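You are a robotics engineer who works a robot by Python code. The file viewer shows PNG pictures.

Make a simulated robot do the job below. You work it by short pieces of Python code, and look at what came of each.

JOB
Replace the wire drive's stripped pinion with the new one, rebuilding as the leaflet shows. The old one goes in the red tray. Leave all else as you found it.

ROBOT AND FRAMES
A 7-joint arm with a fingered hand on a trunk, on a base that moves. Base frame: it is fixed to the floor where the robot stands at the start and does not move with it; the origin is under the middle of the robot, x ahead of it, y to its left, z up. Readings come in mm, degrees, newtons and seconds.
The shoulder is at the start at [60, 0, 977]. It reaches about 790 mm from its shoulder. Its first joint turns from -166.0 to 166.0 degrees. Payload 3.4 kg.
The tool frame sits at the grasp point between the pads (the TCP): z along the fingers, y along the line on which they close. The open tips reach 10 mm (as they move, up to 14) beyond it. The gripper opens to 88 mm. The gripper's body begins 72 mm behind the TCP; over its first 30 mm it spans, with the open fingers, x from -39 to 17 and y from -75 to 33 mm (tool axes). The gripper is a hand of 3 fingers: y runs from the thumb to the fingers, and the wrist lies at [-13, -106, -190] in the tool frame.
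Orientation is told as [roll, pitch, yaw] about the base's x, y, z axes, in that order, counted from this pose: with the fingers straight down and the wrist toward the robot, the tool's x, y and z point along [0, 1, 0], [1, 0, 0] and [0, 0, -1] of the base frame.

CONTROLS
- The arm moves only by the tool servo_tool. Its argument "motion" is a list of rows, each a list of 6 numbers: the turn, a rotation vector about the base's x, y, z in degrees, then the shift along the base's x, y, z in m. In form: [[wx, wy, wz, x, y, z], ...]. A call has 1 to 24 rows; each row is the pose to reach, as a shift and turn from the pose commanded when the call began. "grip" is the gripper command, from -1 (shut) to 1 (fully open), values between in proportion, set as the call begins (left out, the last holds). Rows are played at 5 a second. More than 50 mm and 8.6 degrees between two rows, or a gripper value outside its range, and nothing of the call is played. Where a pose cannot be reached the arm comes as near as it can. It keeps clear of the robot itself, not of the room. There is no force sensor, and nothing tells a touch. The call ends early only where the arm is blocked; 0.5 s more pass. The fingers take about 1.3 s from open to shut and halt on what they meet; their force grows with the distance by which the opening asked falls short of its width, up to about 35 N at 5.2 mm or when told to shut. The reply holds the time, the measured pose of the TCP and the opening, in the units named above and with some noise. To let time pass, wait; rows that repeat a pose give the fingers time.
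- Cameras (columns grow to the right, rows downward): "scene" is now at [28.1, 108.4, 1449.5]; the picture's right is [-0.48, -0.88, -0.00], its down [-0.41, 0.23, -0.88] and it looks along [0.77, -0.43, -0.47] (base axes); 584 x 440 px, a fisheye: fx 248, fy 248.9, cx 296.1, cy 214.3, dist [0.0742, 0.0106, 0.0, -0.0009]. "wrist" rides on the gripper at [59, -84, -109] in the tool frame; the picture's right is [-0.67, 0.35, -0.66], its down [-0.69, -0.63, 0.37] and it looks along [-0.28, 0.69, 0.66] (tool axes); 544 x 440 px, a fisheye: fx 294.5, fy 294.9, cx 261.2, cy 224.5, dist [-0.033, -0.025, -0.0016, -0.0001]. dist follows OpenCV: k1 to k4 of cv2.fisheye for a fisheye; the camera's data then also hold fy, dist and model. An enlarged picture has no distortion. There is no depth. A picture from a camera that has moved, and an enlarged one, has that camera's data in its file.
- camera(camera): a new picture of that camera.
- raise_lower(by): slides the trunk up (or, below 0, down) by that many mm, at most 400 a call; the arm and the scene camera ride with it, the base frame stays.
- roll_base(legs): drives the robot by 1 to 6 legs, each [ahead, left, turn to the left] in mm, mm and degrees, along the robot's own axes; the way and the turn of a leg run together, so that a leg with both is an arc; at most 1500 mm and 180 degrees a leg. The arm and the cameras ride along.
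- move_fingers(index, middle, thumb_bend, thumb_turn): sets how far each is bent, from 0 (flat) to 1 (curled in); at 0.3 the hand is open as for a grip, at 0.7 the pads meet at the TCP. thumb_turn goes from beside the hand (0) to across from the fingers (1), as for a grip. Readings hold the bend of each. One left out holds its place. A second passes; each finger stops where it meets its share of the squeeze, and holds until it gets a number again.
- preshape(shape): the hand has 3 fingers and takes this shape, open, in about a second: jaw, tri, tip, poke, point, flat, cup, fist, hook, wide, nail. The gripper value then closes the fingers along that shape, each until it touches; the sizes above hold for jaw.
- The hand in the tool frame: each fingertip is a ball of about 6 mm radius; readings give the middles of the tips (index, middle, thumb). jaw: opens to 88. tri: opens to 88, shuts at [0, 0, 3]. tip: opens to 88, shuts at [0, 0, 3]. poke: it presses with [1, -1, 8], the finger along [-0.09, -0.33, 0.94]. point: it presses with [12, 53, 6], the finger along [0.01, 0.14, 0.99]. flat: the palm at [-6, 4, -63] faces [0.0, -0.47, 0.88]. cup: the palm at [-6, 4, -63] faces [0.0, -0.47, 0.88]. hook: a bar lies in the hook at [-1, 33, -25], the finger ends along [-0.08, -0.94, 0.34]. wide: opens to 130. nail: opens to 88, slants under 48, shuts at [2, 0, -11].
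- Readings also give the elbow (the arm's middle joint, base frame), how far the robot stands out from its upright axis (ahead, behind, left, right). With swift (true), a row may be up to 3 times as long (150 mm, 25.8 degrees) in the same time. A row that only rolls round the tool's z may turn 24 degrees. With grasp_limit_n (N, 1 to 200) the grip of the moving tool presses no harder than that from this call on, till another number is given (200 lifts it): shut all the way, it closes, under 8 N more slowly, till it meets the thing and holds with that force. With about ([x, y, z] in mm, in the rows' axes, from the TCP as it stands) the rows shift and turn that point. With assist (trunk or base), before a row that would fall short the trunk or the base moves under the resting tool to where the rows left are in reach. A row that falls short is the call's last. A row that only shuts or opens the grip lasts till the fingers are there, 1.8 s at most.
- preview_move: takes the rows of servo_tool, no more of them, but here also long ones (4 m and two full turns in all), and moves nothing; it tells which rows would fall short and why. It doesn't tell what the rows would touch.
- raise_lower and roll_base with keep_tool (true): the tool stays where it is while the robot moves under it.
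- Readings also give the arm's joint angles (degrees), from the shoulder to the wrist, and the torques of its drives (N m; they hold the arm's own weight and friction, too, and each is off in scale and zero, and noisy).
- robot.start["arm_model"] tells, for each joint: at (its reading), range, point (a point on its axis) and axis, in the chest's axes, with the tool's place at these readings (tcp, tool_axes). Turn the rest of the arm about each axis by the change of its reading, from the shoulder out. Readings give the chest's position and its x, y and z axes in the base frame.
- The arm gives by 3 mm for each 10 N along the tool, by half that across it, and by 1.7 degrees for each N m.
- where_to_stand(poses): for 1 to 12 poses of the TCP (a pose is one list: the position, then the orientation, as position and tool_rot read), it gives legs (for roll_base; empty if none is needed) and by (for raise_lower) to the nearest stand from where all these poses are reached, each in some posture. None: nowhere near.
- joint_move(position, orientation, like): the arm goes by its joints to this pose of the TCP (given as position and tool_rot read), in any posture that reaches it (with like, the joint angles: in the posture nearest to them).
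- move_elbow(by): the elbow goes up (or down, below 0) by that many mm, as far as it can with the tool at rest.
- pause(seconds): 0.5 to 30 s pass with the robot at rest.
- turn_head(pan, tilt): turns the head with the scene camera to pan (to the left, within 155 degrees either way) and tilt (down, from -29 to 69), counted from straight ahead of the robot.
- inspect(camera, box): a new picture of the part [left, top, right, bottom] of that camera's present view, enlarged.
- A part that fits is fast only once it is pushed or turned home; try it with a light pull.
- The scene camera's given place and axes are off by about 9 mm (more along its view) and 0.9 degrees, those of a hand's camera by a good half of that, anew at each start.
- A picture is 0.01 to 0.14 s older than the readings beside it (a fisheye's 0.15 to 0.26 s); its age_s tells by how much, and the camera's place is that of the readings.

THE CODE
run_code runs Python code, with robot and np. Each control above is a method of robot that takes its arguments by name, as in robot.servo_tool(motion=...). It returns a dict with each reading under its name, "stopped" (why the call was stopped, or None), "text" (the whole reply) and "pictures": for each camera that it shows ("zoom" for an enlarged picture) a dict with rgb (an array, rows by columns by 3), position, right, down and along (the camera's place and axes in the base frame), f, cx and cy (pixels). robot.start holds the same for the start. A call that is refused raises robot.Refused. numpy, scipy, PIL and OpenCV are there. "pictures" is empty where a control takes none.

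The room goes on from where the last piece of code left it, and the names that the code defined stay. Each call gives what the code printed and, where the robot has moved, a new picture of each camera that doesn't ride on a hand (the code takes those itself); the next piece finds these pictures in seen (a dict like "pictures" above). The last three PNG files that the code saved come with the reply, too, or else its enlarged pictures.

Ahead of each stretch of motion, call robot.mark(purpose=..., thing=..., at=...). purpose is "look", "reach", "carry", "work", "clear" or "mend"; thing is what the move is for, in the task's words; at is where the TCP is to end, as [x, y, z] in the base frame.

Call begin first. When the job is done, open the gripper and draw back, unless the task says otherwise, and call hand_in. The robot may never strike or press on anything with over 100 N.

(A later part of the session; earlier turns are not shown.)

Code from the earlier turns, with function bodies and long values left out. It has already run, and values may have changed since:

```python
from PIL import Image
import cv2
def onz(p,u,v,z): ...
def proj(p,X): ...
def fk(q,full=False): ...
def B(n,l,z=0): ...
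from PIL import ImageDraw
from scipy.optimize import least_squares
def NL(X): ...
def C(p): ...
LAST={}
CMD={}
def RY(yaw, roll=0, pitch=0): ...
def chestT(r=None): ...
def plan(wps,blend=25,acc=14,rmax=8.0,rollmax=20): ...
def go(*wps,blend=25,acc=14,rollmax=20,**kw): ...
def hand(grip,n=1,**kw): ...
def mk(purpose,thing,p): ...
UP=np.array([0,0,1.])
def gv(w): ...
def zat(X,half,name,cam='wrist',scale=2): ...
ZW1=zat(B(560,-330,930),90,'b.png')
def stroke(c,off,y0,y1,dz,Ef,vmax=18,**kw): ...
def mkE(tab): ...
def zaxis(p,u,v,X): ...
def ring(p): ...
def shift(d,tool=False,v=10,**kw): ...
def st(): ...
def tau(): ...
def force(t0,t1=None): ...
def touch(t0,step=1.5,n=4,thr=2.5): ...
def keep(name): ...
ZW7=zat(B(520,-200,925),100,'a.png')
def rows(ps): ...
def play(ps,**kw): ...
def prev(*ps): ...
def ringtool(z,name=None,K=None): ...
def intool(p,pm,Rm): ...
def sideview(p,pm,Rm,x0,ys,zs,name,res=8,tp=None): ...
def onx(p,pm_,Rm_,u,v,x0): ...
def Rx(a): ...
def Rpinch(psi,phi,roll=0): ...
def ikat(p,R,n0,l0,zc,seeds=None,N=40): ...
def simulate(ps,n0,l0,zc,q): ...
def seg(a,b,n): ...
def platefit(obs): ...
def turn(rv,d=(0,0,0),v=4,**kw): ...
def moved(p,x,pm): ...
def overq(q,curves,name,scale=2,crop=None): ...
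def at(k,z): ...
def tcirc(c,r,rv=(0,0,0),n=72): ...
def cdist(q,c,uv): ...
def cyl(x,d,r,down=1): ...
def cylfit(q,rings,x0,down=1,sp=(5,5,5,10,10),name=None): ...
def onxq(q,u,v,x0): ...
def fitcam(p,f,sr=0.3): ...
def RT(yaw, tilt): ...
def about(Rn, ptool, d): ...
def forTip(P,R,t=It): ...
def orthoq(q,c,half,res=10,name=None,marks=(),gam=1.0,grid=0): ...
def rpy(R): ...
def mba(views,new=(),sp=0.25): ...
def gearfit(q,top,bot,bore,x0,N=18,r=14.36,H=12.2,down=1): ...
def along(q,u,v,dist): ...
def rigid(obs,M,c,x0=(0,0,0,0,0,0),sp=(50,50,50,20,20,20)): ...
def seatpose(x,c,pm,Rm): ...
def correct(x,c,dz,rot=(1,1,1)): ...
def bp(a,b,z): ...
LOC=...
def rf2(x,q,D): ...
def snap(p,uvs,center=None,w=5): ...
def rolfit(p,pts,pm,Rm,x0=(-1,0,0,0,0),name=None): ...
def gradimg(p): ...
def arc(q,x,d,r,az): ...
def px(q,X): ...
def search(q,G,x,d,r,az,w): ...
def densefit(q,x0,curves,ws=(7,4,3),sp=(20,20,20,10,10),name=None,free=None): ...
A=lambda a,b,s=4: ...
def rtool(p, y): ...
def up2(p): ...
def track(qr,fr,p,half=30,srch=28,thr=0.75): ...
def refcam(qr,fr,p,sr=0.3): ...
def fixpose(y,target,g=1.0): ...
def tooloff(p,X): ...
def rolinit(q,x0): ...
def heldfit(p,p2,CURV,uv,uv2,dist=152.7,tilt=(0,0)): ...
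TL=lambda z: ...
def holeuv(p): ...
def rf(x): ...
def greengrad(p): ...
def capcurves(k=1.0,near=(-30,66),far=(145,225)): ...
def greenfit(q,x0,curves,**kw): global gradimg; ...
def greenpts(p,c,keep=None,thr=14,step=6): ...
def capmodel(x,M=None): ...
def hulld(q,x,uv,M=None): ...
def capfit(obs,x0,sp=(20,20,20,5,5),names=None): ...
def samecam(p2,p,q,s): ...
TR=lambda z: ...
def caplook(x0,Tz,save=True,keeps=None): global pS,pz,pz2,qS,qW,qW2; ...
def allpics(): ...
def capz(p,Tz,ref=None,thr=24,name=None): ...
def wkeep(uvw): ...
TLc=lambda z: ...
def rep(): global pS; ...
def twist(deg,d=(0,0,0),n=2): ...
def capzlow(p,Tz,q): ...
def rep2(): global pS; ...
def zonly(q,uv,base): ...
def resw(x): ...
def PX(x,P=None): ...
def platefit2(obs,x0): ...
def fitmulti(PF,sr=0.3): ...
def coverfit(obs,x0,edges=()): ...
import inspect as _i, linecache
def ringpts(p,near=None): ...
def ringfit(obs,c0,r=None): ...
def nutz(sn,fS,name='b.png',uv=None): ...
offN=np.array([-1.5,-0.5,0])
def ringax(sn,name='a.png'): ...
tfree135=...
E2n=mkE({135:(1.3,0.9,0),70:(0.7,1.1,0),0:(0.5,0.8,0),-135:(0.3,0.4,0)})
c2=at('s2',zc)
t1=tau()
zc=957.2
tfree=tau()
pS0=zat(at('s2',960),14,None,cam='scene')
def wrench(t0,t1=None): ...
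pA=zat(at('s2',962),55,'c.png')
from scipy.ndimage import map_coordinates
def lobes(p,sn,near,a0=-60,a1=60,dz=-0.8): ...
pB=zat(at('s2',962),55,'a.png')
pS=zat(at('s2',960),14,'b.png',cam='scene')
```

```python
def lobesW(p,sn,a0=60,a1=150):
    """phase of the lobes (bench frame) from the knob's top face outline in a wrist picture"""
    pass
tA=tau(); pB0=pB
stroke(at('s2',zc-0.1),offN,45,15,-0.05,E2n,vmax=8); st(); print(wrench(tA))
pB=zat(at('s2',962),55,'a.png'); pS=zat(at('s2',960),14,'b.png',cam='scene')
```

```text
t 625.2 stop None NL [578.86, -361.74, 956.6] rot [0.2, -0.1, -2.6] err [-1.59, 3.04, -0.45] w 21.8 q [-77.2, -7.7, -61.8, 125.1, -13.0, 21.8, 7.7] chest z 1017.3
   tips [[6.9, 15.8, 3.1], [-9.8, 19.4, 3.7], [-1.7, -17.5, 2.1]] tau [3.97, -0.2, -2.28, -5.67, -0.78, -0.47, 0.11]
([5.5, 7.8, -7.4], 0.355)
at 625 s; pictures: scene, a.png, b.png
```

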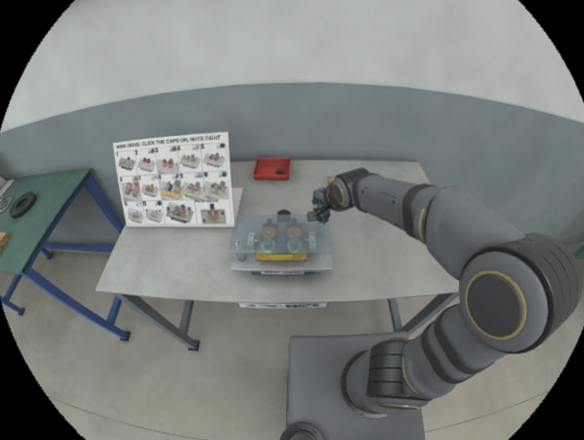

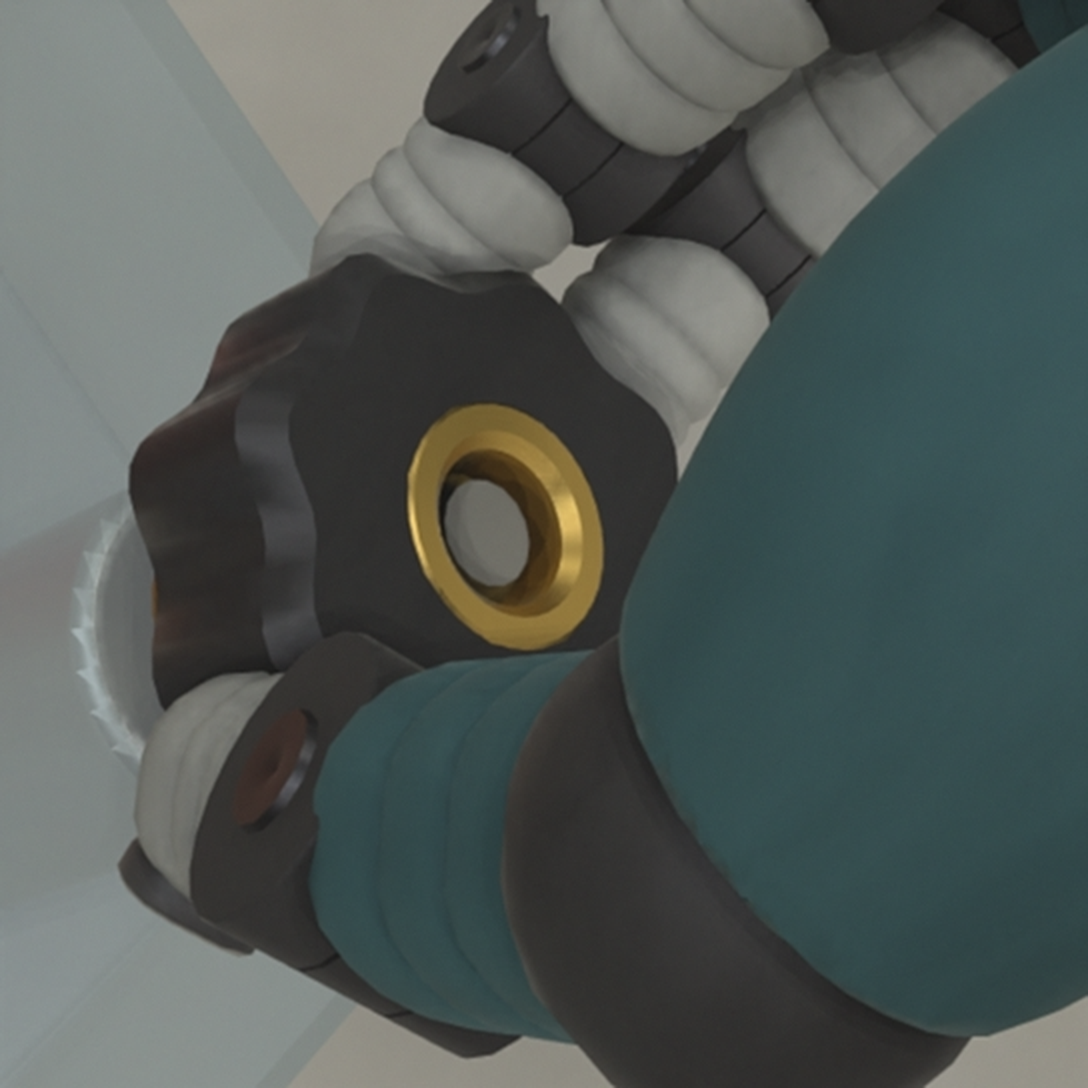

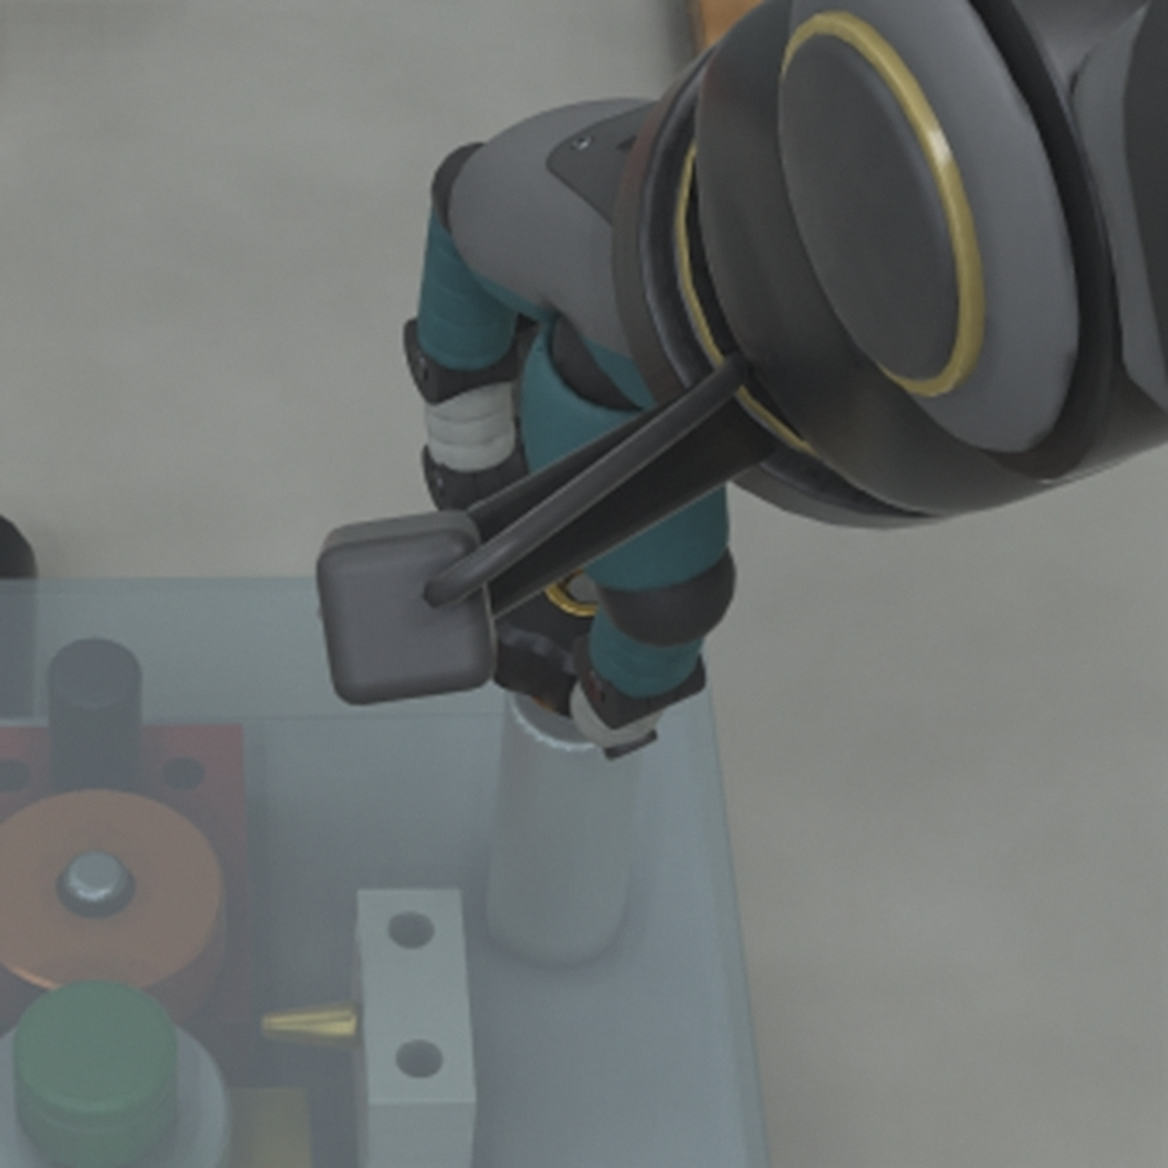

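```python
def lobesW(p,dz=-13.5,span=40):
    q=C(p); u,v,a,b=ring(p); c=onz(q,u,v,961.2)+UP*dz; d=NL(np.array(q['position'])-c); a0=np.degrees(np.arctan2(d[1],d[0]))
    g=cv2.GaussianBlur(p['rgb'],(3,3),0).astype(float).mean(2); th=np.radians(np.arange(a0-span-15,a0+span-15,1.0)); rr=np.arange(11,20,0.05); Rr=[]
    for t in th:
        P=c+np.array([B(r*np.cos(t),r*np.sin(t),0) for r in rr]); uv=proj(q,P); s=np.gradient(map_coordinates(g,[uv[:,1],uv[:,0]],order=1)); s=np.convolve(s,np.ones(9)/9,'same')
        w=np.maximum(s-0.6*s.max(),0); Rr.append(rr@w/w.sum())
    A_=np.c_[np.cos(8*th),np.sin(8*th),np.ones_like(th),th-th.mean()]; k=np.linalg.lstsq(A_,np.array(Rr),rcond=None)[0]
    return round(float(np.degrees(np.arctan2(k[1],k[0]))/8),1),round(float(np.hypot(k[0],k[1])),2),round(float(k[2]),1)
print([lobesW(p) for p in (pA,pB0,pB)])
def cropat(p,X,half,k=6):
    u,v=proj(C(p),X)[0]; im=Image.fromarray(p['rgb']).crop((int(u-half),int(v-half),int(u+half),int(v+half))); return im.resize((500,500),Image.LANCZOS)
ims=[]
for p,sn in ((ZW7,'s1'),(ZW1,'s2'),(pB0,'s2'),(pB,'s2')):
    q=C(p); X=at(sn,961.1); half=9*q['f']/np.linalg.norm(X-q['position']); ims.append(cropat(p,X,half)); print(np.degrees(np.arccos(-((X-q['position'])/np.linalg.norm(X-q['position']))[2])),half)
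im=Image.new('RGB',(1000,1000)); [im.paste(m,(500*(i%2),500*(i//2))) for i,m in enumerate(ims)]; im.save('a.png')
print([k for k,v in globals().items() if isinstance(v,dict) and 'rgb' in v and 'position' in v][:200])
```

```text
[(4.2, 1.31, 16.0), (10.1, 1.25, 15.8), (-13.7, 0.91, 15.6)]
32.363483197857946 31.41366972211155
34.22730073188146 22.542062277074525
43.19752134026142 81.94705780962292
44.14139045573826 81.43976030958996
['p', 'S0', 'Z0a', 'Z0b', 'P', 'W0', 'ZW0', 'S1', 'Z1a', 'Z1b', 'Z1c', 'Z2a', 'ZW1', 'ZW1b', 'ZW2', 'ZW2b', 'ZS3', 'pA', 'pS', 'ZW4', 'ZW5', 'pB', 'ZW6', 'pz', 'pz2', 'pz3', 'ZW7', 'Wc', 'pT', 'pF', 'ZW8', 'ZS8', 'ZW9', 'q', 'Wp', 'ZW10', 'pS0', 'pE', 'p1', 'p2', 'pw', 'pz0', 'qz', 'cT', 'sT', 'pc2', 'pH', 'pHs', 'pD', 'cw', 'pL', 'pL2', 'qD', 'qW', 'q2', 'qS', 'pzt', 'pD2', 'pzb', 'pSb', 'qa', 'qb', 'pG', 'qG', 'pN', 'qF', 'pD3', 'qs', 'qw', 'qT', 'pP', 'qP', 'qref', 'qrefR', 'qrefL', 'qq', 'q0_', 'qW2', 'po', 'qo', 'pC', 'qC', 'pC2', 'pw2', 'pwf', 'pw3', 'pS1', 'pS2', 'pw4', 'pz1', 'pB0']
at 625 s; pictures: a.png
```

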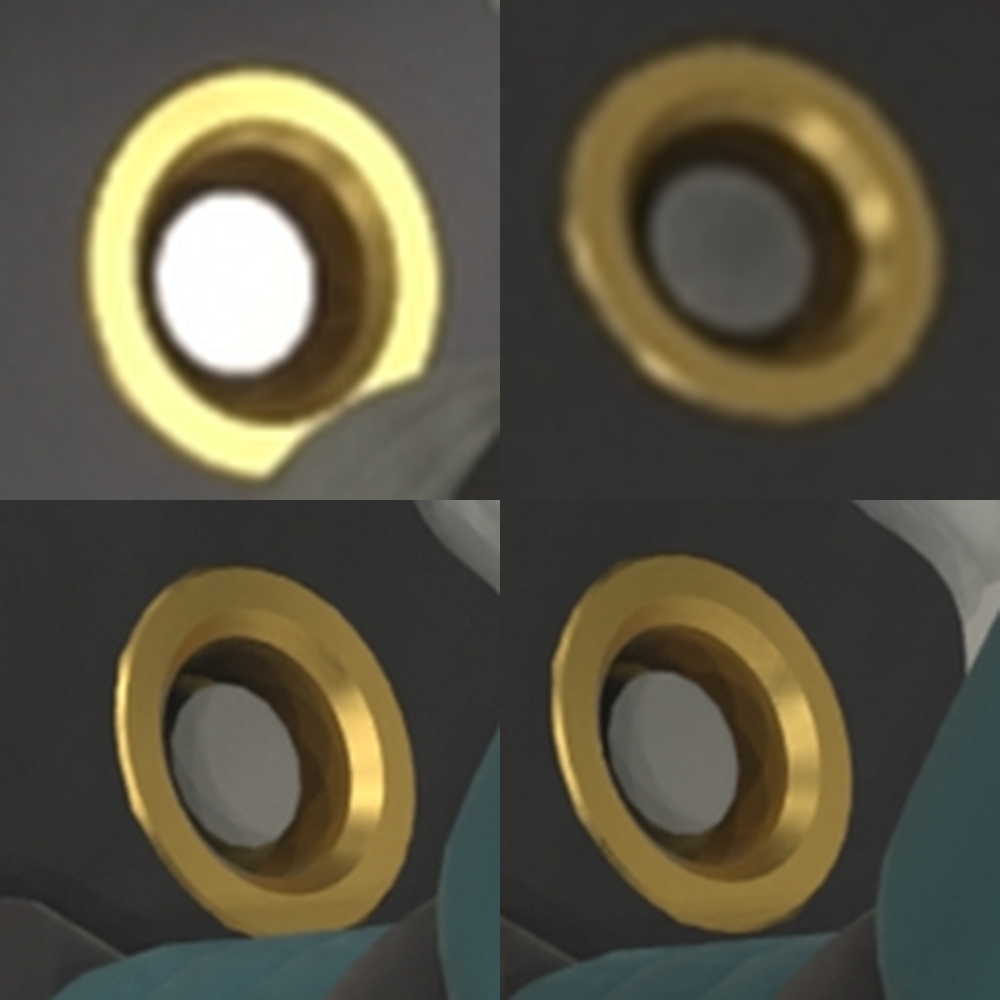

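```python
def intool(p):
    q=C(p); u,v,a,b=ring(p); rw=ringpts(p,(u,v)); th=np.linspace(0,2*np.pi,721); X0=onz(q,u,v,961.2)
    s=least_squares(lambda x:cdist(q,X0+x+6.79*np.c_[np.cos(th),np.sin(th),0*th],rw*2+.5),[0,0,0],loss='soft_l1'); return X0+s.x
print(tooloff(pB,intool(pB)),NL(intool(pB)))
tA=tau(); pB1=pB
stroke(at('s2',zc-0.15),offN,15,-10,-0.03,E2n,vmax=7); st(); print(wrench(tA))
pB=zat(at('s2',962),55,'a.png'); print(lobesW(pB),tooloff(pB,intool(pB)))
```

```text
[-2.4 -0.8 -6.1] [ 578.8 -363.7  961.7]
t 626.7 stop None NL [581.3, -360.19, 955.8] rot [0.4, -0.3, -27.1] err [0.14, 4.68, -1.22] w 22.0 q [-63.7, -3.0, -41.5, 123.8, -39.6, 30.8, 59.7] chest z 1017.2
   tips [[5.6, 15.6, 3.3], [-9.8, 19.4, 3.7], [-4.4, -18.2, 2.1]] tau [4.55, -2.04, -3.9, -3.82, -0.92, 1.78, 0.21]
([12.4, 6.2, -7.7], 0.451)
(-5.4, 0.38, 16.2) [-4.6 -0.8 -6.3]
at 627 s; pictures: scene, a.png
```

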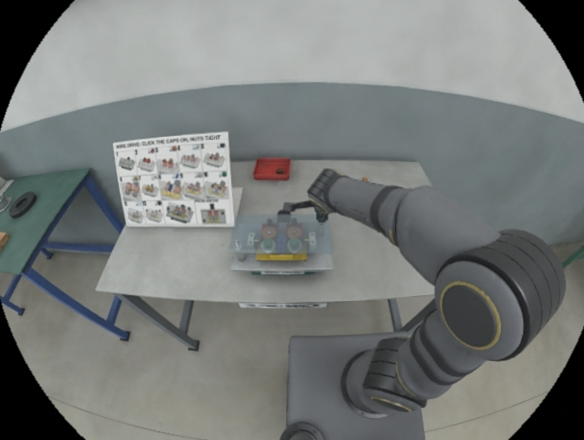

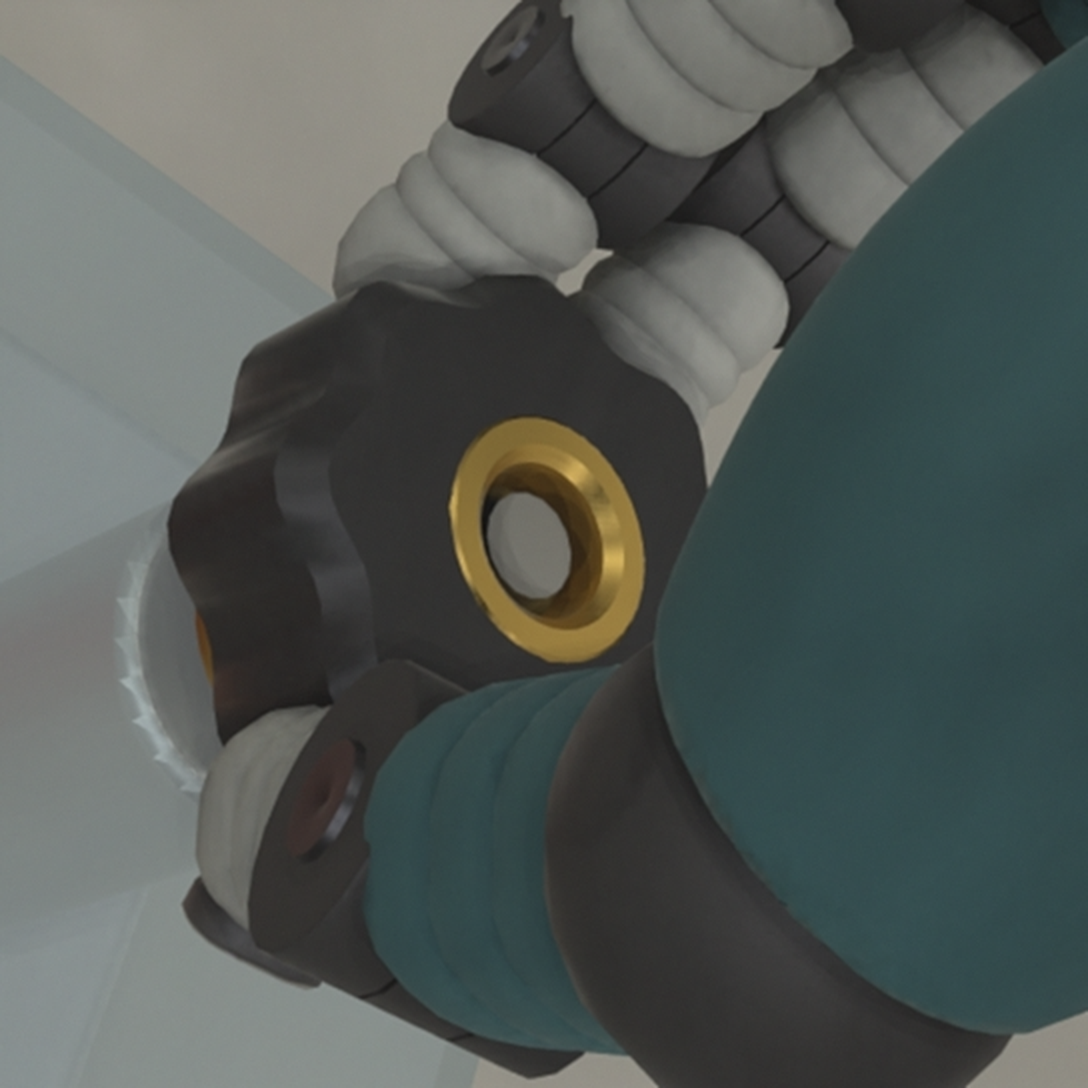

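```python
t1=tau(); hand(gv(44),n=2); st(); print('wrench was',wrench(tau(),t1))
pC_=zat(at('s2',962),55,'a.png'); print(lobesW(pC_),tooloff(pC_,intool(pC_)))
def lobesTop(p,name=None):
    q=C(p); X=intool(p); n_=400; s=0.1; g=np.arange(n_)*s-20
    G=X-UP*0.6+np.array([B(-a,-b,0) for a in g for b in g]); uv=proj(q,G).reshape(n_,n_,2).astype(np.float32)
    im=cv2.remap(p['rgb'],uv[...,0],uv[...,1],cv2.INTER_LINEAR); im=np.clip((im/255.)**0.6*330-40,0,255).astype(np.uint8)
    im=Image.fromarray(im); d=ImageDraw.Draw(im)
    for a in range(0,360,15):
        t=np.radians(a); d.line([200-np.sin(t)*(165 if a%45 else 140),200-np.cos(t)*(165 if a%45 else 140),200-np.sin(t)*180,200-np.cos(t)*180],fill='red')
    return im
im=Image.new('RGB',(1200,800))
for i,p in enumerate((pA,pB0,pB1,pB,pC_,ZW1)): 
    try: im.paste(lobesTop(p),(400*(i%3),400*(i//3)))
    except Exception as e: print(i,e)
im.save('b.png')
```

```text
t 628.0 stop None NL [582.93, -365.45, 956.3] rot [0.3, -0.3, -28.2] err [1.77, -0.58, -0.72] w 43.8 q [-63.6, -2.8, -41.6, 123.6, -40.1, 31.5, 60.6] chest z 1017.1
   tips [[5.6, 28.4, 3.1], [-8.7, 27.9, 2.8], [-1.0, -29.4, 2.5]] tau [0.42, -3.13, 0.29, -5.12, -0.16, -0.2, 0.08]
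wrench was ([-0.4, 9.7, 1.1], 0.485)
(9.6, 0.07, 15.8) [ 0.2 -2.1 -6.6]
at 628 s; pictures: scene, a.png, b.png
```

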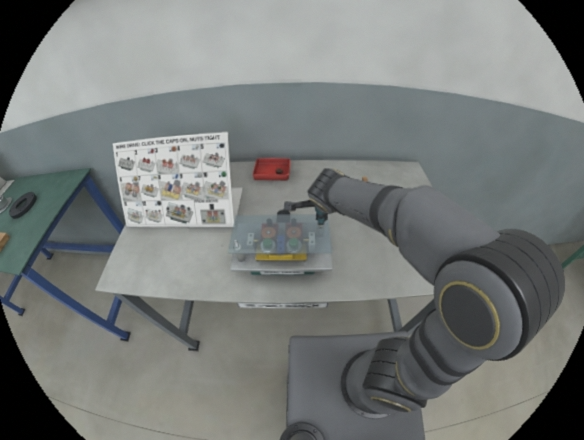

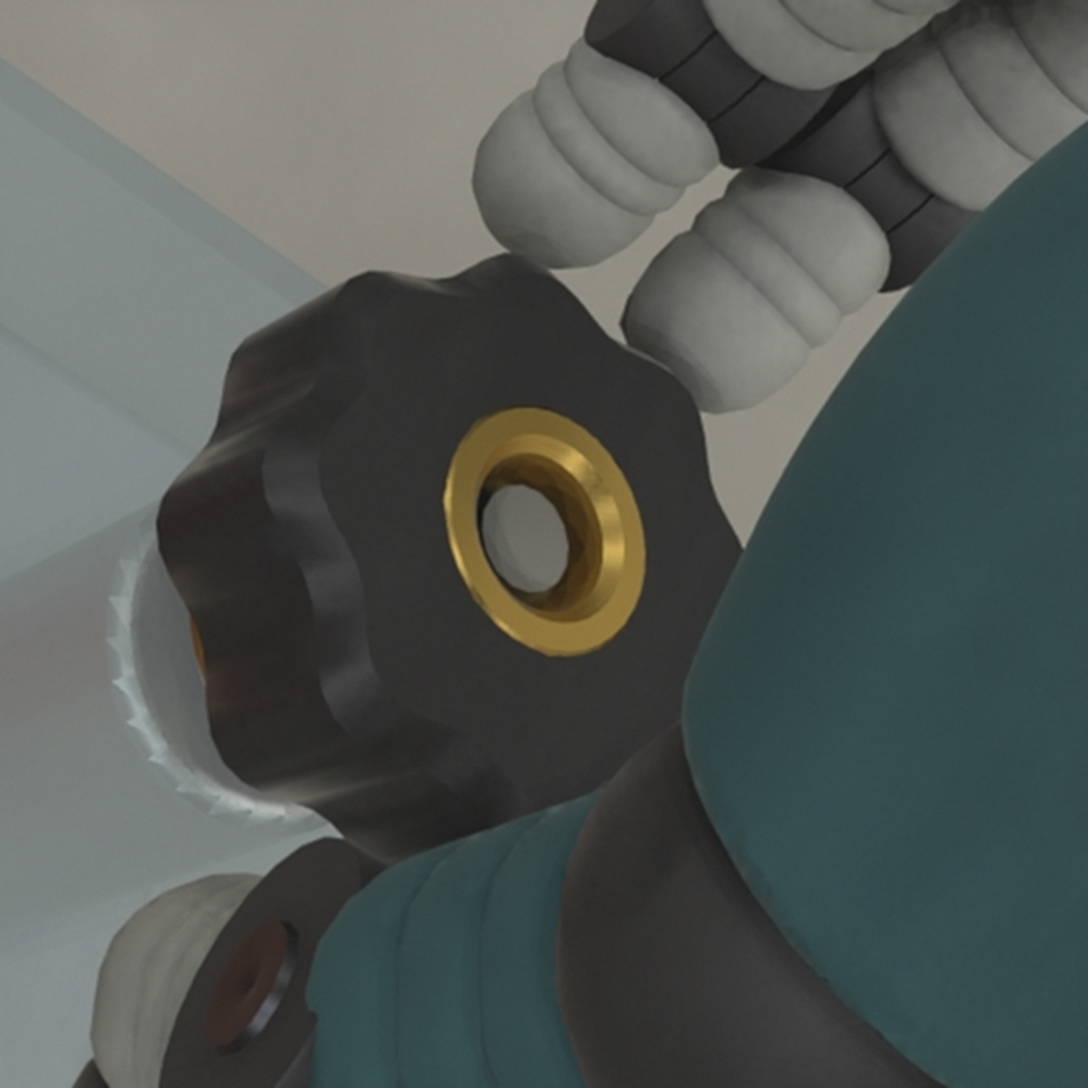

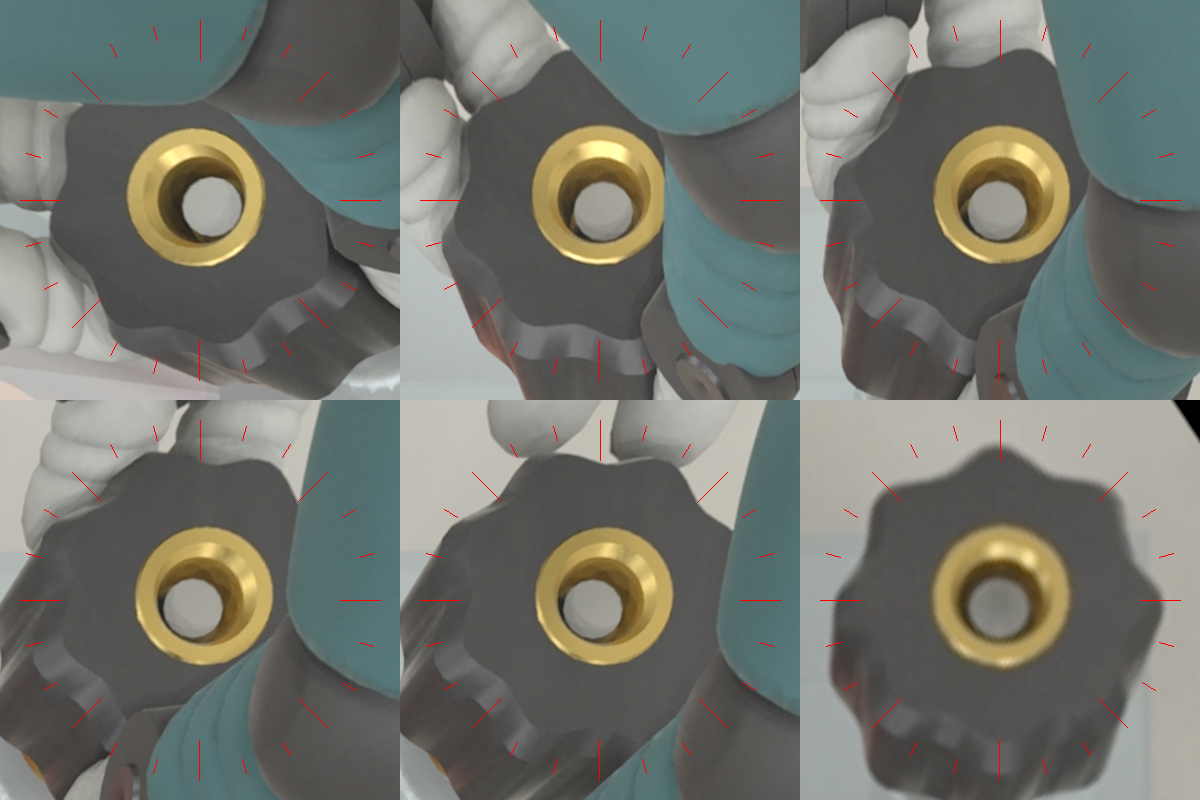

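```python
tfree=tau()
E2t=mkE({-10:(0.7,0.0,0),-40:(0.7,0.0,0)})
play([(at('s2',zc)-RY(-10)@offN-E2t(-10),RY(-10))],grip=gv(18),grasp_limit_n=30); 
if LAST['width']>30: hand(gv(18))
print('grip',LAST['width'],LAST['fingertips'],wrench(tfree))
pA=zat(at('s2',962),55,None)
stroke(at('s2',zc),offN,-10,-30,0,E2t,vmax=6); st(); t1=tau()
pB=zat(at('s2',962),55,'a.png'); print(tooloff(pB,intool(pB)))
im=Image.new('RGB',(1200,400))
for i,p in enumerate((pC_,pA,pB)): im.paste(lobesTop(p),(400*i,0))
im.save('b.png')
```

```text
grip 20.8 [[5.4, 18.1, 3.7], [-10.6, 16.9, 2.9], [-1.1, -17.5, 2.2]] ([-1.7, -0.3, 0.0], -0.053)
t 631.0 stop None NL [583.54, -362.51, 956.3] rot [0.2, -0.3, -47.9] err [2.16, 1.93, -0.9] w 21.1 q [-64.3, 3.1, -38.3, 118.4, -42.0, 44.2, 82.6] chest z 1017.1
   tips [[6.1, 16.7, 3.1], [-8.3, 18.2, 3.0], [-7.8, -18.1, 1.8]] tau [1.39, -3.93, -1.16, -4.71, -0.27, 0.4, 0.22]
[-1.6 -0.6 -5.8]
at 631 s; pictures: scene, a.png, b.png
```

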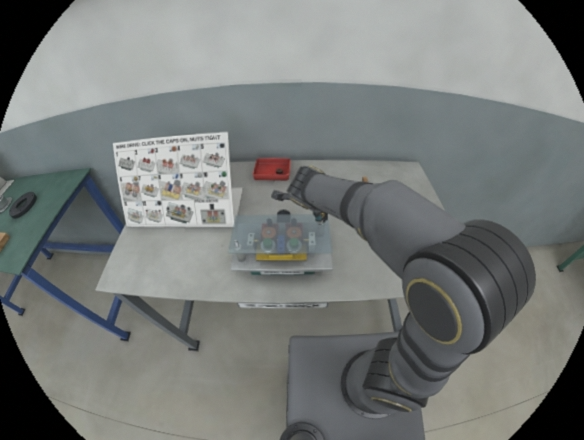

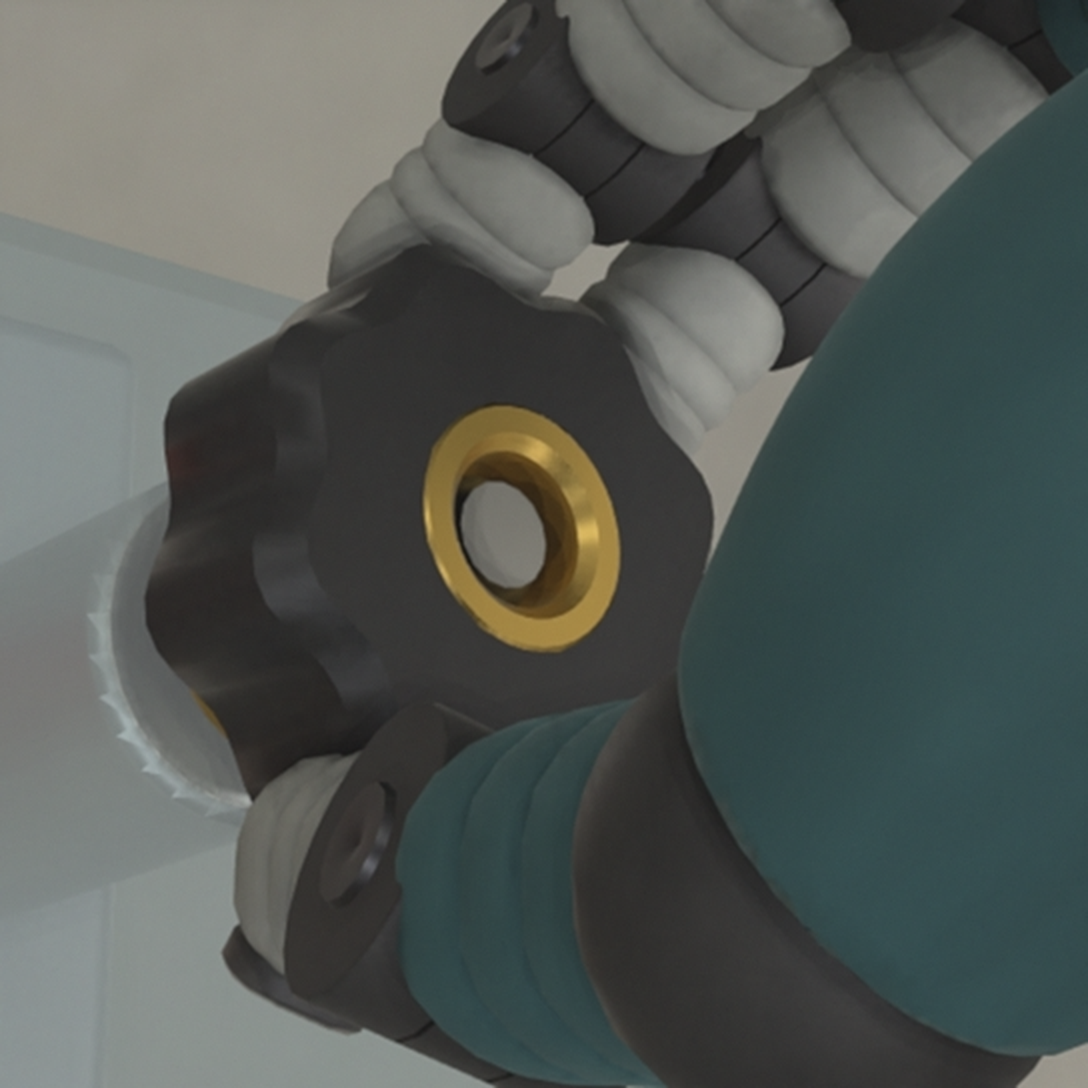

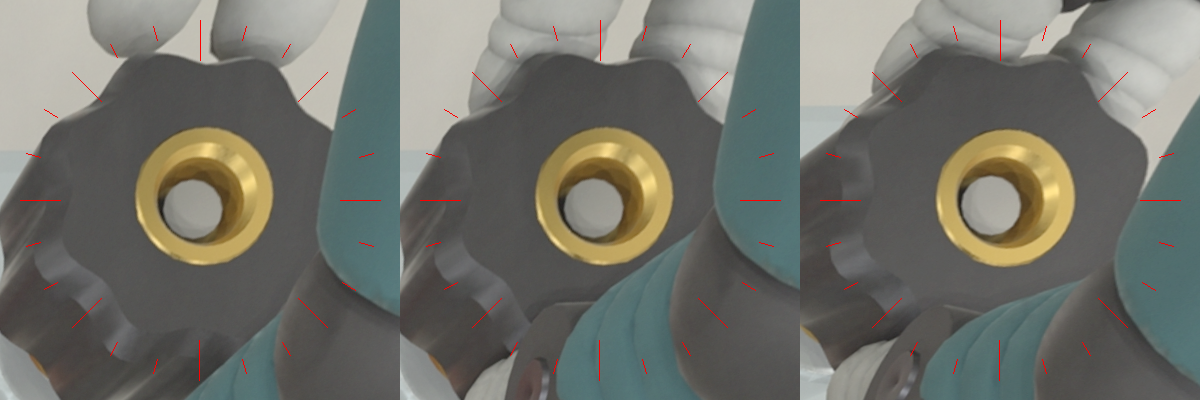

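```python
mk('clear','right nut',CMD['p']+UP*45)
hand(gv(48)); print('wrench was',wrench(tau(),t1)); st()
pC2_=zat(at('s2',962),55,None)
R29=RY(29); T=LOC['nut1']+UP*(837.5-840.8)-R29@offN-B(0.3,0.6,0)
p=CMD['p'].copy()
W=[(p+UP*40,CMD['R'],20),(B(660,-540,990),RY(10),45),(T+UP*45,R29,42),(T,R29,12)]
ps=plan(W,30,12); print(len(ps)); prev(*ps[:24])
for p_,R_ in ps: print(NL(p_).round(0),end=' ')
im=Image.new('RGB',(800,400))
for i,p in enumerate((pC_,pC2_)): im.paste(lobesTop(p),(400*i,0))
im.save('b.png')
```

```text
wrench was ([0.3, 1.8, -0.3], 0.239)
t 632.5 stop None NL [581.26, -363.26, 955.9] rot [0.3, -0.1, -48.3] err [-0.12, 1.18, -1.3] w 48.3 q [-64.3, 3.3, -38.3, 118.3, -41.9, 44.5, 82.8] chest z 1017.1
   tips [[5.3, 29.3, 3.6], [-9.5, 30.3, 2.6], [-0.8, -31.4, 2.4]] tau [0.42, -4.21, -0.11, -4.77, -0.3, -0.1, 0.08]
18
every row is in reach
[ 581. -364.  967.] [ 582. -365.  985.] [ 585. -372.  995.] [ 595. -394.  996.] [ 609. -425.  995.] [ 624. -459.  993.] [ 638. -492.  992.] [ 653. -525.  990.] [ 666. -557.  976.] [ 677. -587.  952.] [ 687. -617.  928.] [ 697. -644.  906.] [ 704. -663.  890.] [ 707. -670.  878.] [ 707. -673.  868.] [ 708. -673.  857.] [ 708. -673.  846.] [ 708. -673.  838.]
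at 633 s; pictures: scene, b.png
```

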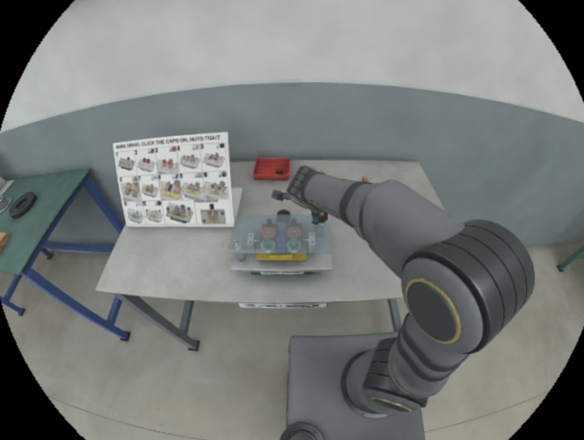

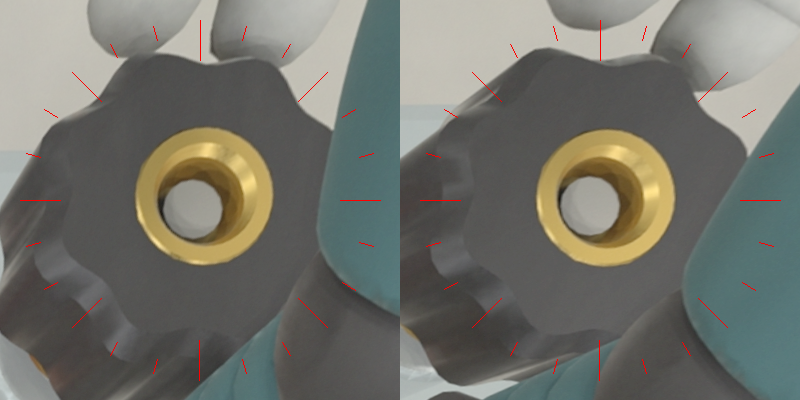

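```python
def depth(p,sn,show=None):
    q=C(p); X0=at(sn,961.1); u,v=proj(q,X0)[0]; s_=q['f']/np.linalg.norm(X0-q['position'])
    k=max(1,int(round(12/s_))); H=int(11*s_); x0,y0=int(u-H),int(v-H)
    im=cv2.resize(p['rgb'][y0:y0+2*H,x0:x0+2*H],None,fx=k,fy=k,interpolation=cv2.INTER_CUBIC)
    back=lambda P:(P+.5)/k-.5+[x0,y0]
    rw=back(ringpts({'rgb':im},(H*k,H*k))); th=np.linspace(0,2*np.pi,361); cir=np.c_[np.cos(th),np.sin(th),0*th]
    f=least_squares(lambda x:cdist(q,X0+[x[0],x[1],0]+x[2]*cir,rw*2+.5),[0,0,6.8],loss='soft_l1',f_scale=0.3); c=X0+[f.x[0],f.x[1],0]; sc=f.x[2]/6.79
    # stud top: edge of the grey disc
    g=cv2.GaussianBlur(p['rgb'],(0,0),max(0.3,s_/12)).astype(float)[...,2]; out=[]; c1=c-UP*1.6; rr=np.arange(2,3.9,0.02)
    for it in range(2):
        out=[]
        for t in th[:-1:6]:
            uv=proj(q,c1+rr[:,None]*[np.cos(t),np.sin(t),0]); s=-np.gradient(map_coordinates(g,[uv[:,1],uv[:,0]],order=3)); w=np.maximum(s-0.6*s.max(),0)+1e-9; out.append(uv.T@w/w.sum())
        out=np.array(out); f2=least_squares(lambda x:cdist(q,c-UP*x[0]+x[1]*cir,out*2+.5),[1.6,3],loss='soft_l1',f_scale=0.3); c1=c-UP*f2.x[0]
    d=(X0-q['position']); return 'depth %.2f  r %.2f ring r %.2f view %.0f px/mm %.1f rms %.2f'%(f2.x[0]/sc,f2.x[1]/sc,f.x[2],np.degrees(np.arccos(-d[2]/np.linalg.norm(d))),s_,np.sqrt(np.mean(f2.fun**2)))
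for nm,sn in (('ZW1','s2'),('ZW1b','s2'),('ZW2','s2'),('ZW2b','s2'),('ZW4','s2'),('ZW7','s1'),('pB0','s2'),('pB1','s2'),('pC_','s2'),('pC2_','s2')):
    try: print(nm,depth(globals()[nm],sn))
    except Exception as e: print(nm,'-',str(e)[:50])
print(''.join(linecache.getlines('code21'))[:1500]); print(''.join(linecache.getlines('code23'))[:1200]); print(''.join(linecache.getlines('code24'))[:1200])
```

```text
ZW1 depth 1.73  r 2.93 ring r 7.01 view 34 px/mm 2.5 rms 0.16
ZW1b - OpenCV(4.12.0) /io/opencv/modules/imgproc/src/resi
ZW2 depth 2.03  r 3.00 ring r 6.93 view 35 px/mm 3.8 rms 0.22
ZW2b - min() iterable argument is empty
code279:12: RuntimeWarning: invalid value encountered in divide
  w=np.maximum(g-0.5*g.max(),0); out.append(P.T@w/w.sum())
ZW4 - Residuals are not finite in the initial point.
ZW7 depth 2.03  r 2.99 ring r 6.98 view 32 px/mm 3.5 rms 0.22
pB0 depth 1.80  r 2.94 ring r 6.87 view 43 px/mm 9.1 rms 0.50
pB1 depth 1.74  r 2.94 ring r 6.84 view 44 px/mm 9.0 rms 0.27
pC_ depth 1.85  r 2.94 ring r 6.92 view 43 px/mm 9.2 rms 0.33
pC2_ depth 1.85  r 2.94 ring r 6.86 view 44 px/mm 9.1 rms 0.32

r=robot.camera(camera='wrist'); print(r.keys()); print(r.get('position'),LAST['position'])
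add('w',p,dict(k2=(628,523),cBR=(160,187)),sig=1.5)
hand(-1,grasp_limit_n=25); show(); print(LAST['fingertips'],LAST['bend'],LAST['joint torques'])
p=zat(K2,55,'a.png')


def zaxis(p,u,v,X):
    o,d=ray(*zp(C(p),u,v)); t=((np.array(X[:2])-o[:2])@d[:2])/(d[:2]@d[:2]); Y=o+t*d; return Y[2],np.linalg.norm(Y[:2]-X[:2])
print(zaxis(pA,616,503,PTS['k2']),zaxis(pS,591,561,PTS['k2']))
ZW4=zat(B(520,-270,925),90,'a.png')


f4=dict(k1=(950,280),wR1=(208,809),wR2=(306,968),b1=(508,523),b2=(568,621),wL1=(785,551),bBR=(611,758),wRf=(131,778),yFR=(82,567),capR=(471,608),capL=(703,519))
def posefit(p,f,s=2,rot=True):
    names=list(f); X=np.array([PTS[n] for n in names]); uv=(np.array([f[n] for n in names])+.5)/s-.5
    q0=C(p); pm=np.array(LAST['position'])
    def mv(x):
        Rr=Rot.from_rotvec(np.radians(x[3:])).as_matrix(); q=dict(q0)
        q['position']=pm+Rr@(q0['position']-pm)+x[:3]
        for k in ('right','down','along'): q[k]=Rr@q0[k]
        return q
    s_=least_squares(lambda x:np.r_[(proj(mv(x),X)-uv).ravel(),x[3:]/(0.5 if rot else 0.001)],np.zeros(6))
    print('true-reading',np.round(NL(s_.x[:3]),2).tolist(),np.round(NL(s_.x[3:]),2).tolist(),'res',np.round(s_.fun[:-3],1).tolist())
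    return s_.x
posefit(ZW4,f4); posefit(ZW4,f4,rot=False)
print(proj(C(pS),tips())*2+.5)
at 633 s; pictures: none, as the robot has not moved
```

```python
mk('clear','right nut',W[0][0])
play(ps[:3])
mk('reach','left nut',T)
play(ps[3:]); st()
pz=zat(LOC['nut1'],50,'a.png'); u,v,a,b=ring(pz); X=onz(C(pz),u,v,840.8); print(NL(X),tooloff(pz,X),a,b)
pS=zat(at('s2',950),16,'b.png',cam='scene')
```

```text
t 637.1 stop None NL [709.39, -673.94, 837.2] rot [0.1, -0.3, 10.7] err [1.7, -0.56, -0.3] w 47.4 q [12.8, 55.5, -31.2, 68.6, 70.8, 60.2, -95.7] chest z 1016.3
   tips [[5.3, 29.3, 3.6], [-9.0, 29.5, 3.5], [0.4, -31.0, 1.9]] tau [0.79, -11.26, -1.99, -4.18, 0.51, 0.01, 0.04]
[ 707.3 -673.   840.8] [ 2.  -1.5 -3. ] 104.36121368408203 139.7341766357422
at 637 s; pictures: scene, a.png, b.png
```

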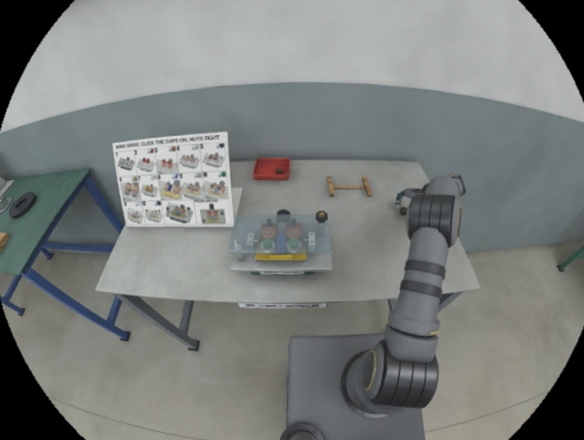

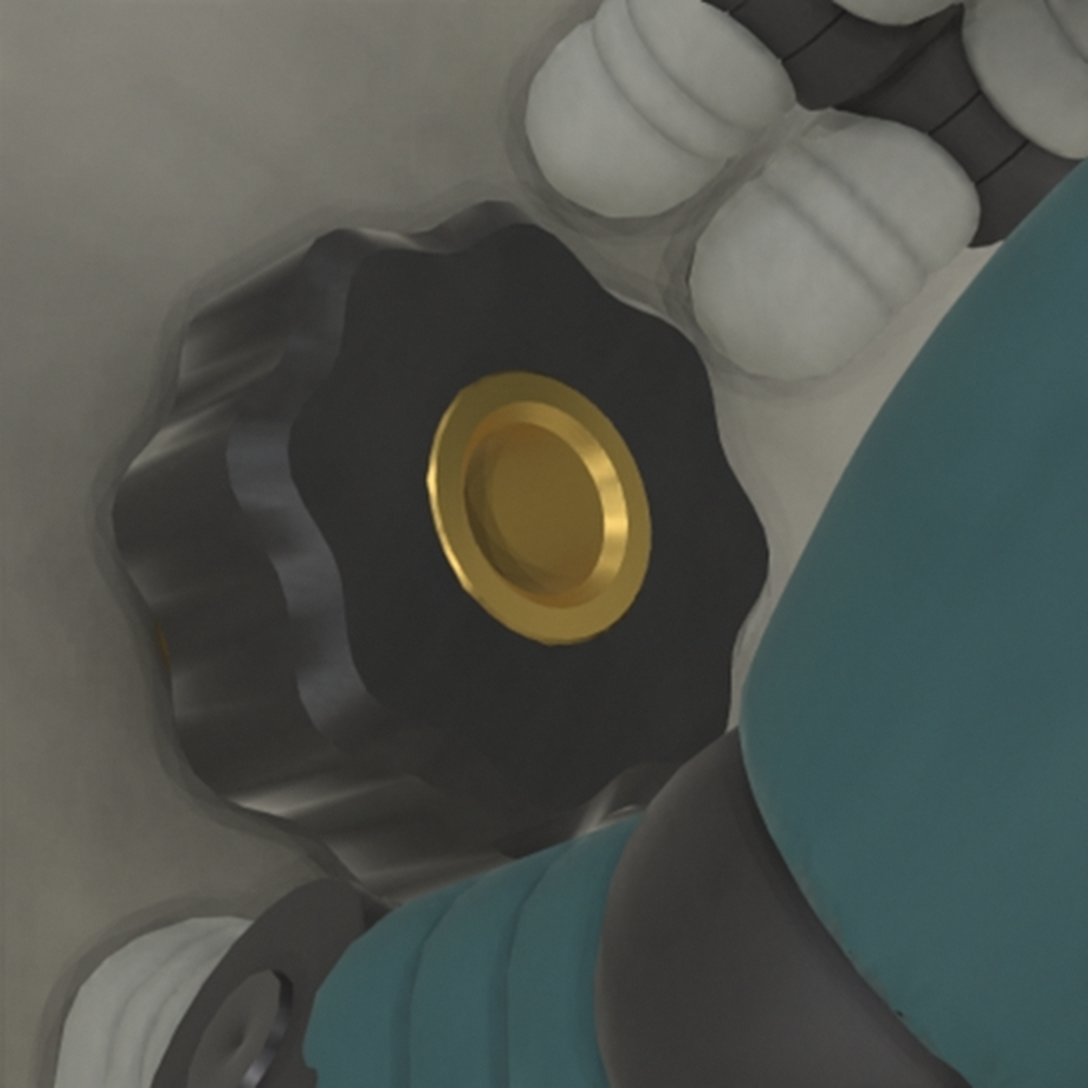

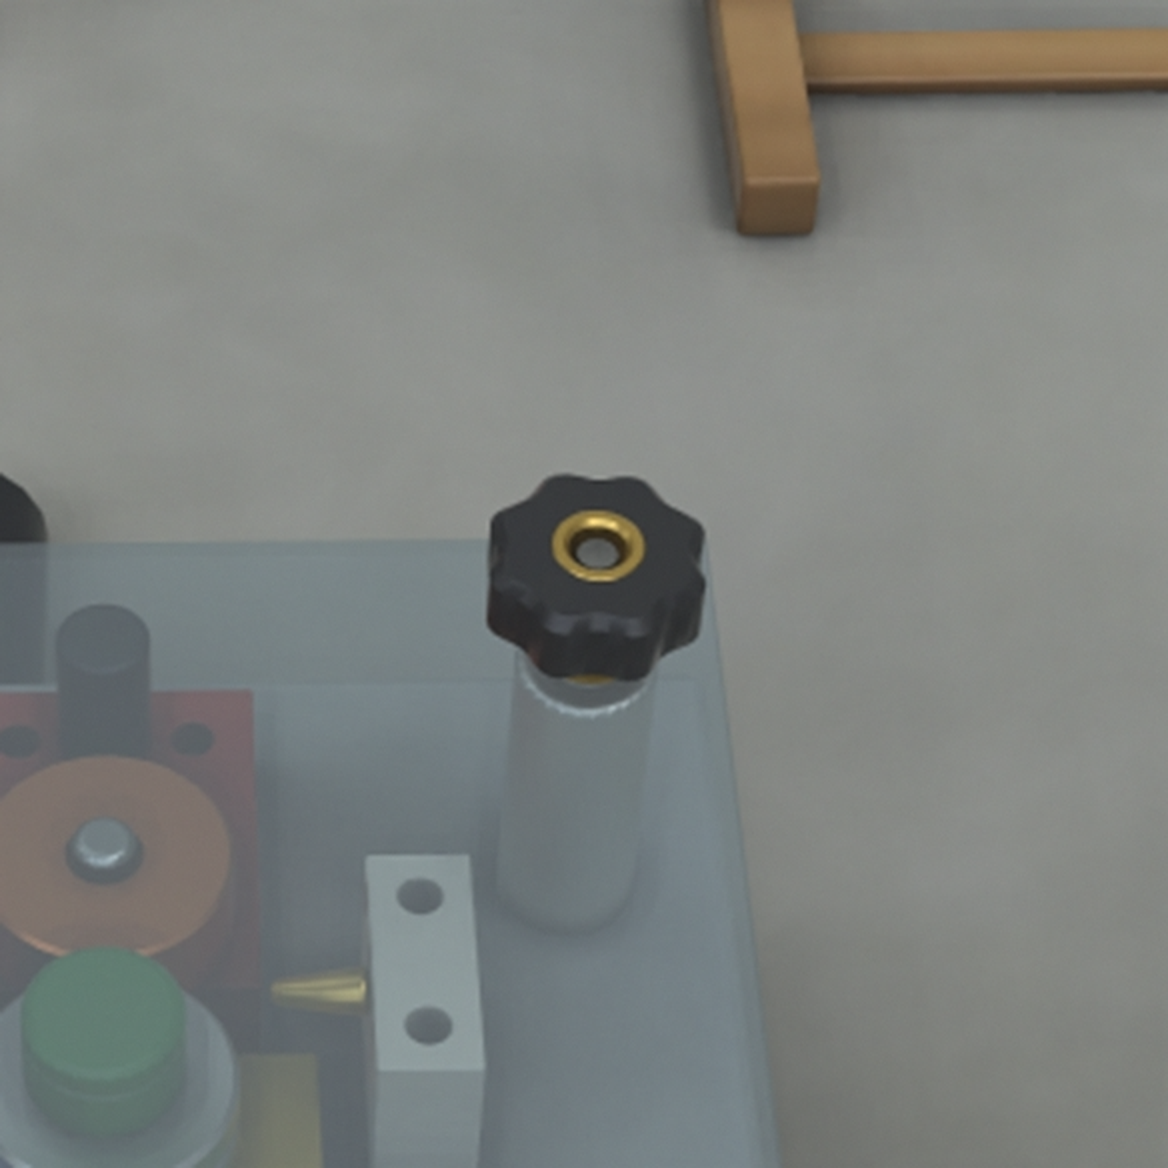

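```python
R1=RY(40); Xn=CMD['p']+CMD['R']@np.array([1.9,-1.4,0])
go((Xn-R1@np.array([-1.3,-0.7,0]),R1,6),grip=gv(41)); 
t0=tau(); hand(gv(22),grasp_limit_n=14); st(); print(force(t0))
pz0=zat(LOC['nut1'],50,'a.png'); print(ring(pz0))
R7=RY(125); offH=np.array([-1.5,-0.7,0])
H1=at('s1',988)-R7@offH-B(0.5,0.8,0)
p=CMD['p'].copy()
W=[(p+UP*40,CMD['R'],16),(B(640,-480,1008),RY(60),45),(B(540,-250,1012),RY(100),45),(H1+UP*18,R7,35),(H1,R7,9)]
ps=plan(W,35,10); print(len(ps)); prev(*ps[:24])
for p_,R_ in ps: print(NL(p_).round(0),end=' ')
o=simulate(ps+[(at('s1',960),RY(y)) for y in range(125,190,16)],*NL(np.array(LAST['chest position'])),np.array(LAST['joint angles'])); print([(q.round(0).tolist(),round(e,1)) for q,e in o[-7:]])
```

```text
t 640.0 stop None NL [705.44, -670.61, 837.5] rot [0.0, -0.2, 21.7] err [0.2, 0.34, 0.0] w 26.4 q [15.9, 58.7, -29.4, 61.8, 67.9, 67.8, -101.2] chest z 1016.3
   tips [[5.3, 16.4, 2.6], [-9.4, 18.9, 2.5], [0.3, -18.2, 1.8]] tau [0.39, -12.05, -1.82, -4.5, 0.48, 0.15, 0.07]
[-0.   0.  -0.2]
(271.78717041015625, 251.42373657226562, 99.69529724121094, 138.1714324951172)
22
every row is in reach
[ 705. -671.  846.] [ 705. -671.  861.] [ 704. -667.  874.] [ 700. -656.  887.] [ 692. -634.  903.] [ 682. -604.  924.] [ 670. -569.  947.] [ 659. -535.  970.] [ 647. -501.  994.] [ 633. -464. 1007.] [ 616. -425. 1009.] [ 599. -385. 1010.] [ 582. -346. 1010.] [ 564. -306. 1011.] [ 548. -268. 1012.] [ 534. -236. 1011.] [ 520. -205. 1009.] [ 508. -178. 1008.] [ 500. -159. 1006.] [ 496. -152. 1002.] [ 496. -151.  994.] [ 496. -151.  988.] [([-34.0, 24.0, -2.0, 82.0, 38.0, 79.0, -103.0], np.float64(0.0)), ([-33.0, 25.0, -1.0, 83.0, 38.0, 78.0, -103.0], np.float64(0.0)), ([-33.0, 27.0, -1.0, 85.0, 39.0, 74.0, -106.0], np.float64(0.0)), ([-32.0, 33.0, 2.0,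 75.0, 34.0, 85.0, -114.0], np.float64(0.0)), ([-32.0, 40.0, 5.0, 65.0, 28.0, 95.0, -123.0], np.float64(0.0)), ([-33.0, 46.0, 8.0, 54.0, 21.0, 105.0, -132.0], np.float64(0.0)), ([-36.0, 52.0, 11.0, 44.0, 13.0, 114.0, -142.0], np.float64(0.0))]
at 640 s; pictures: scene, a.png
```

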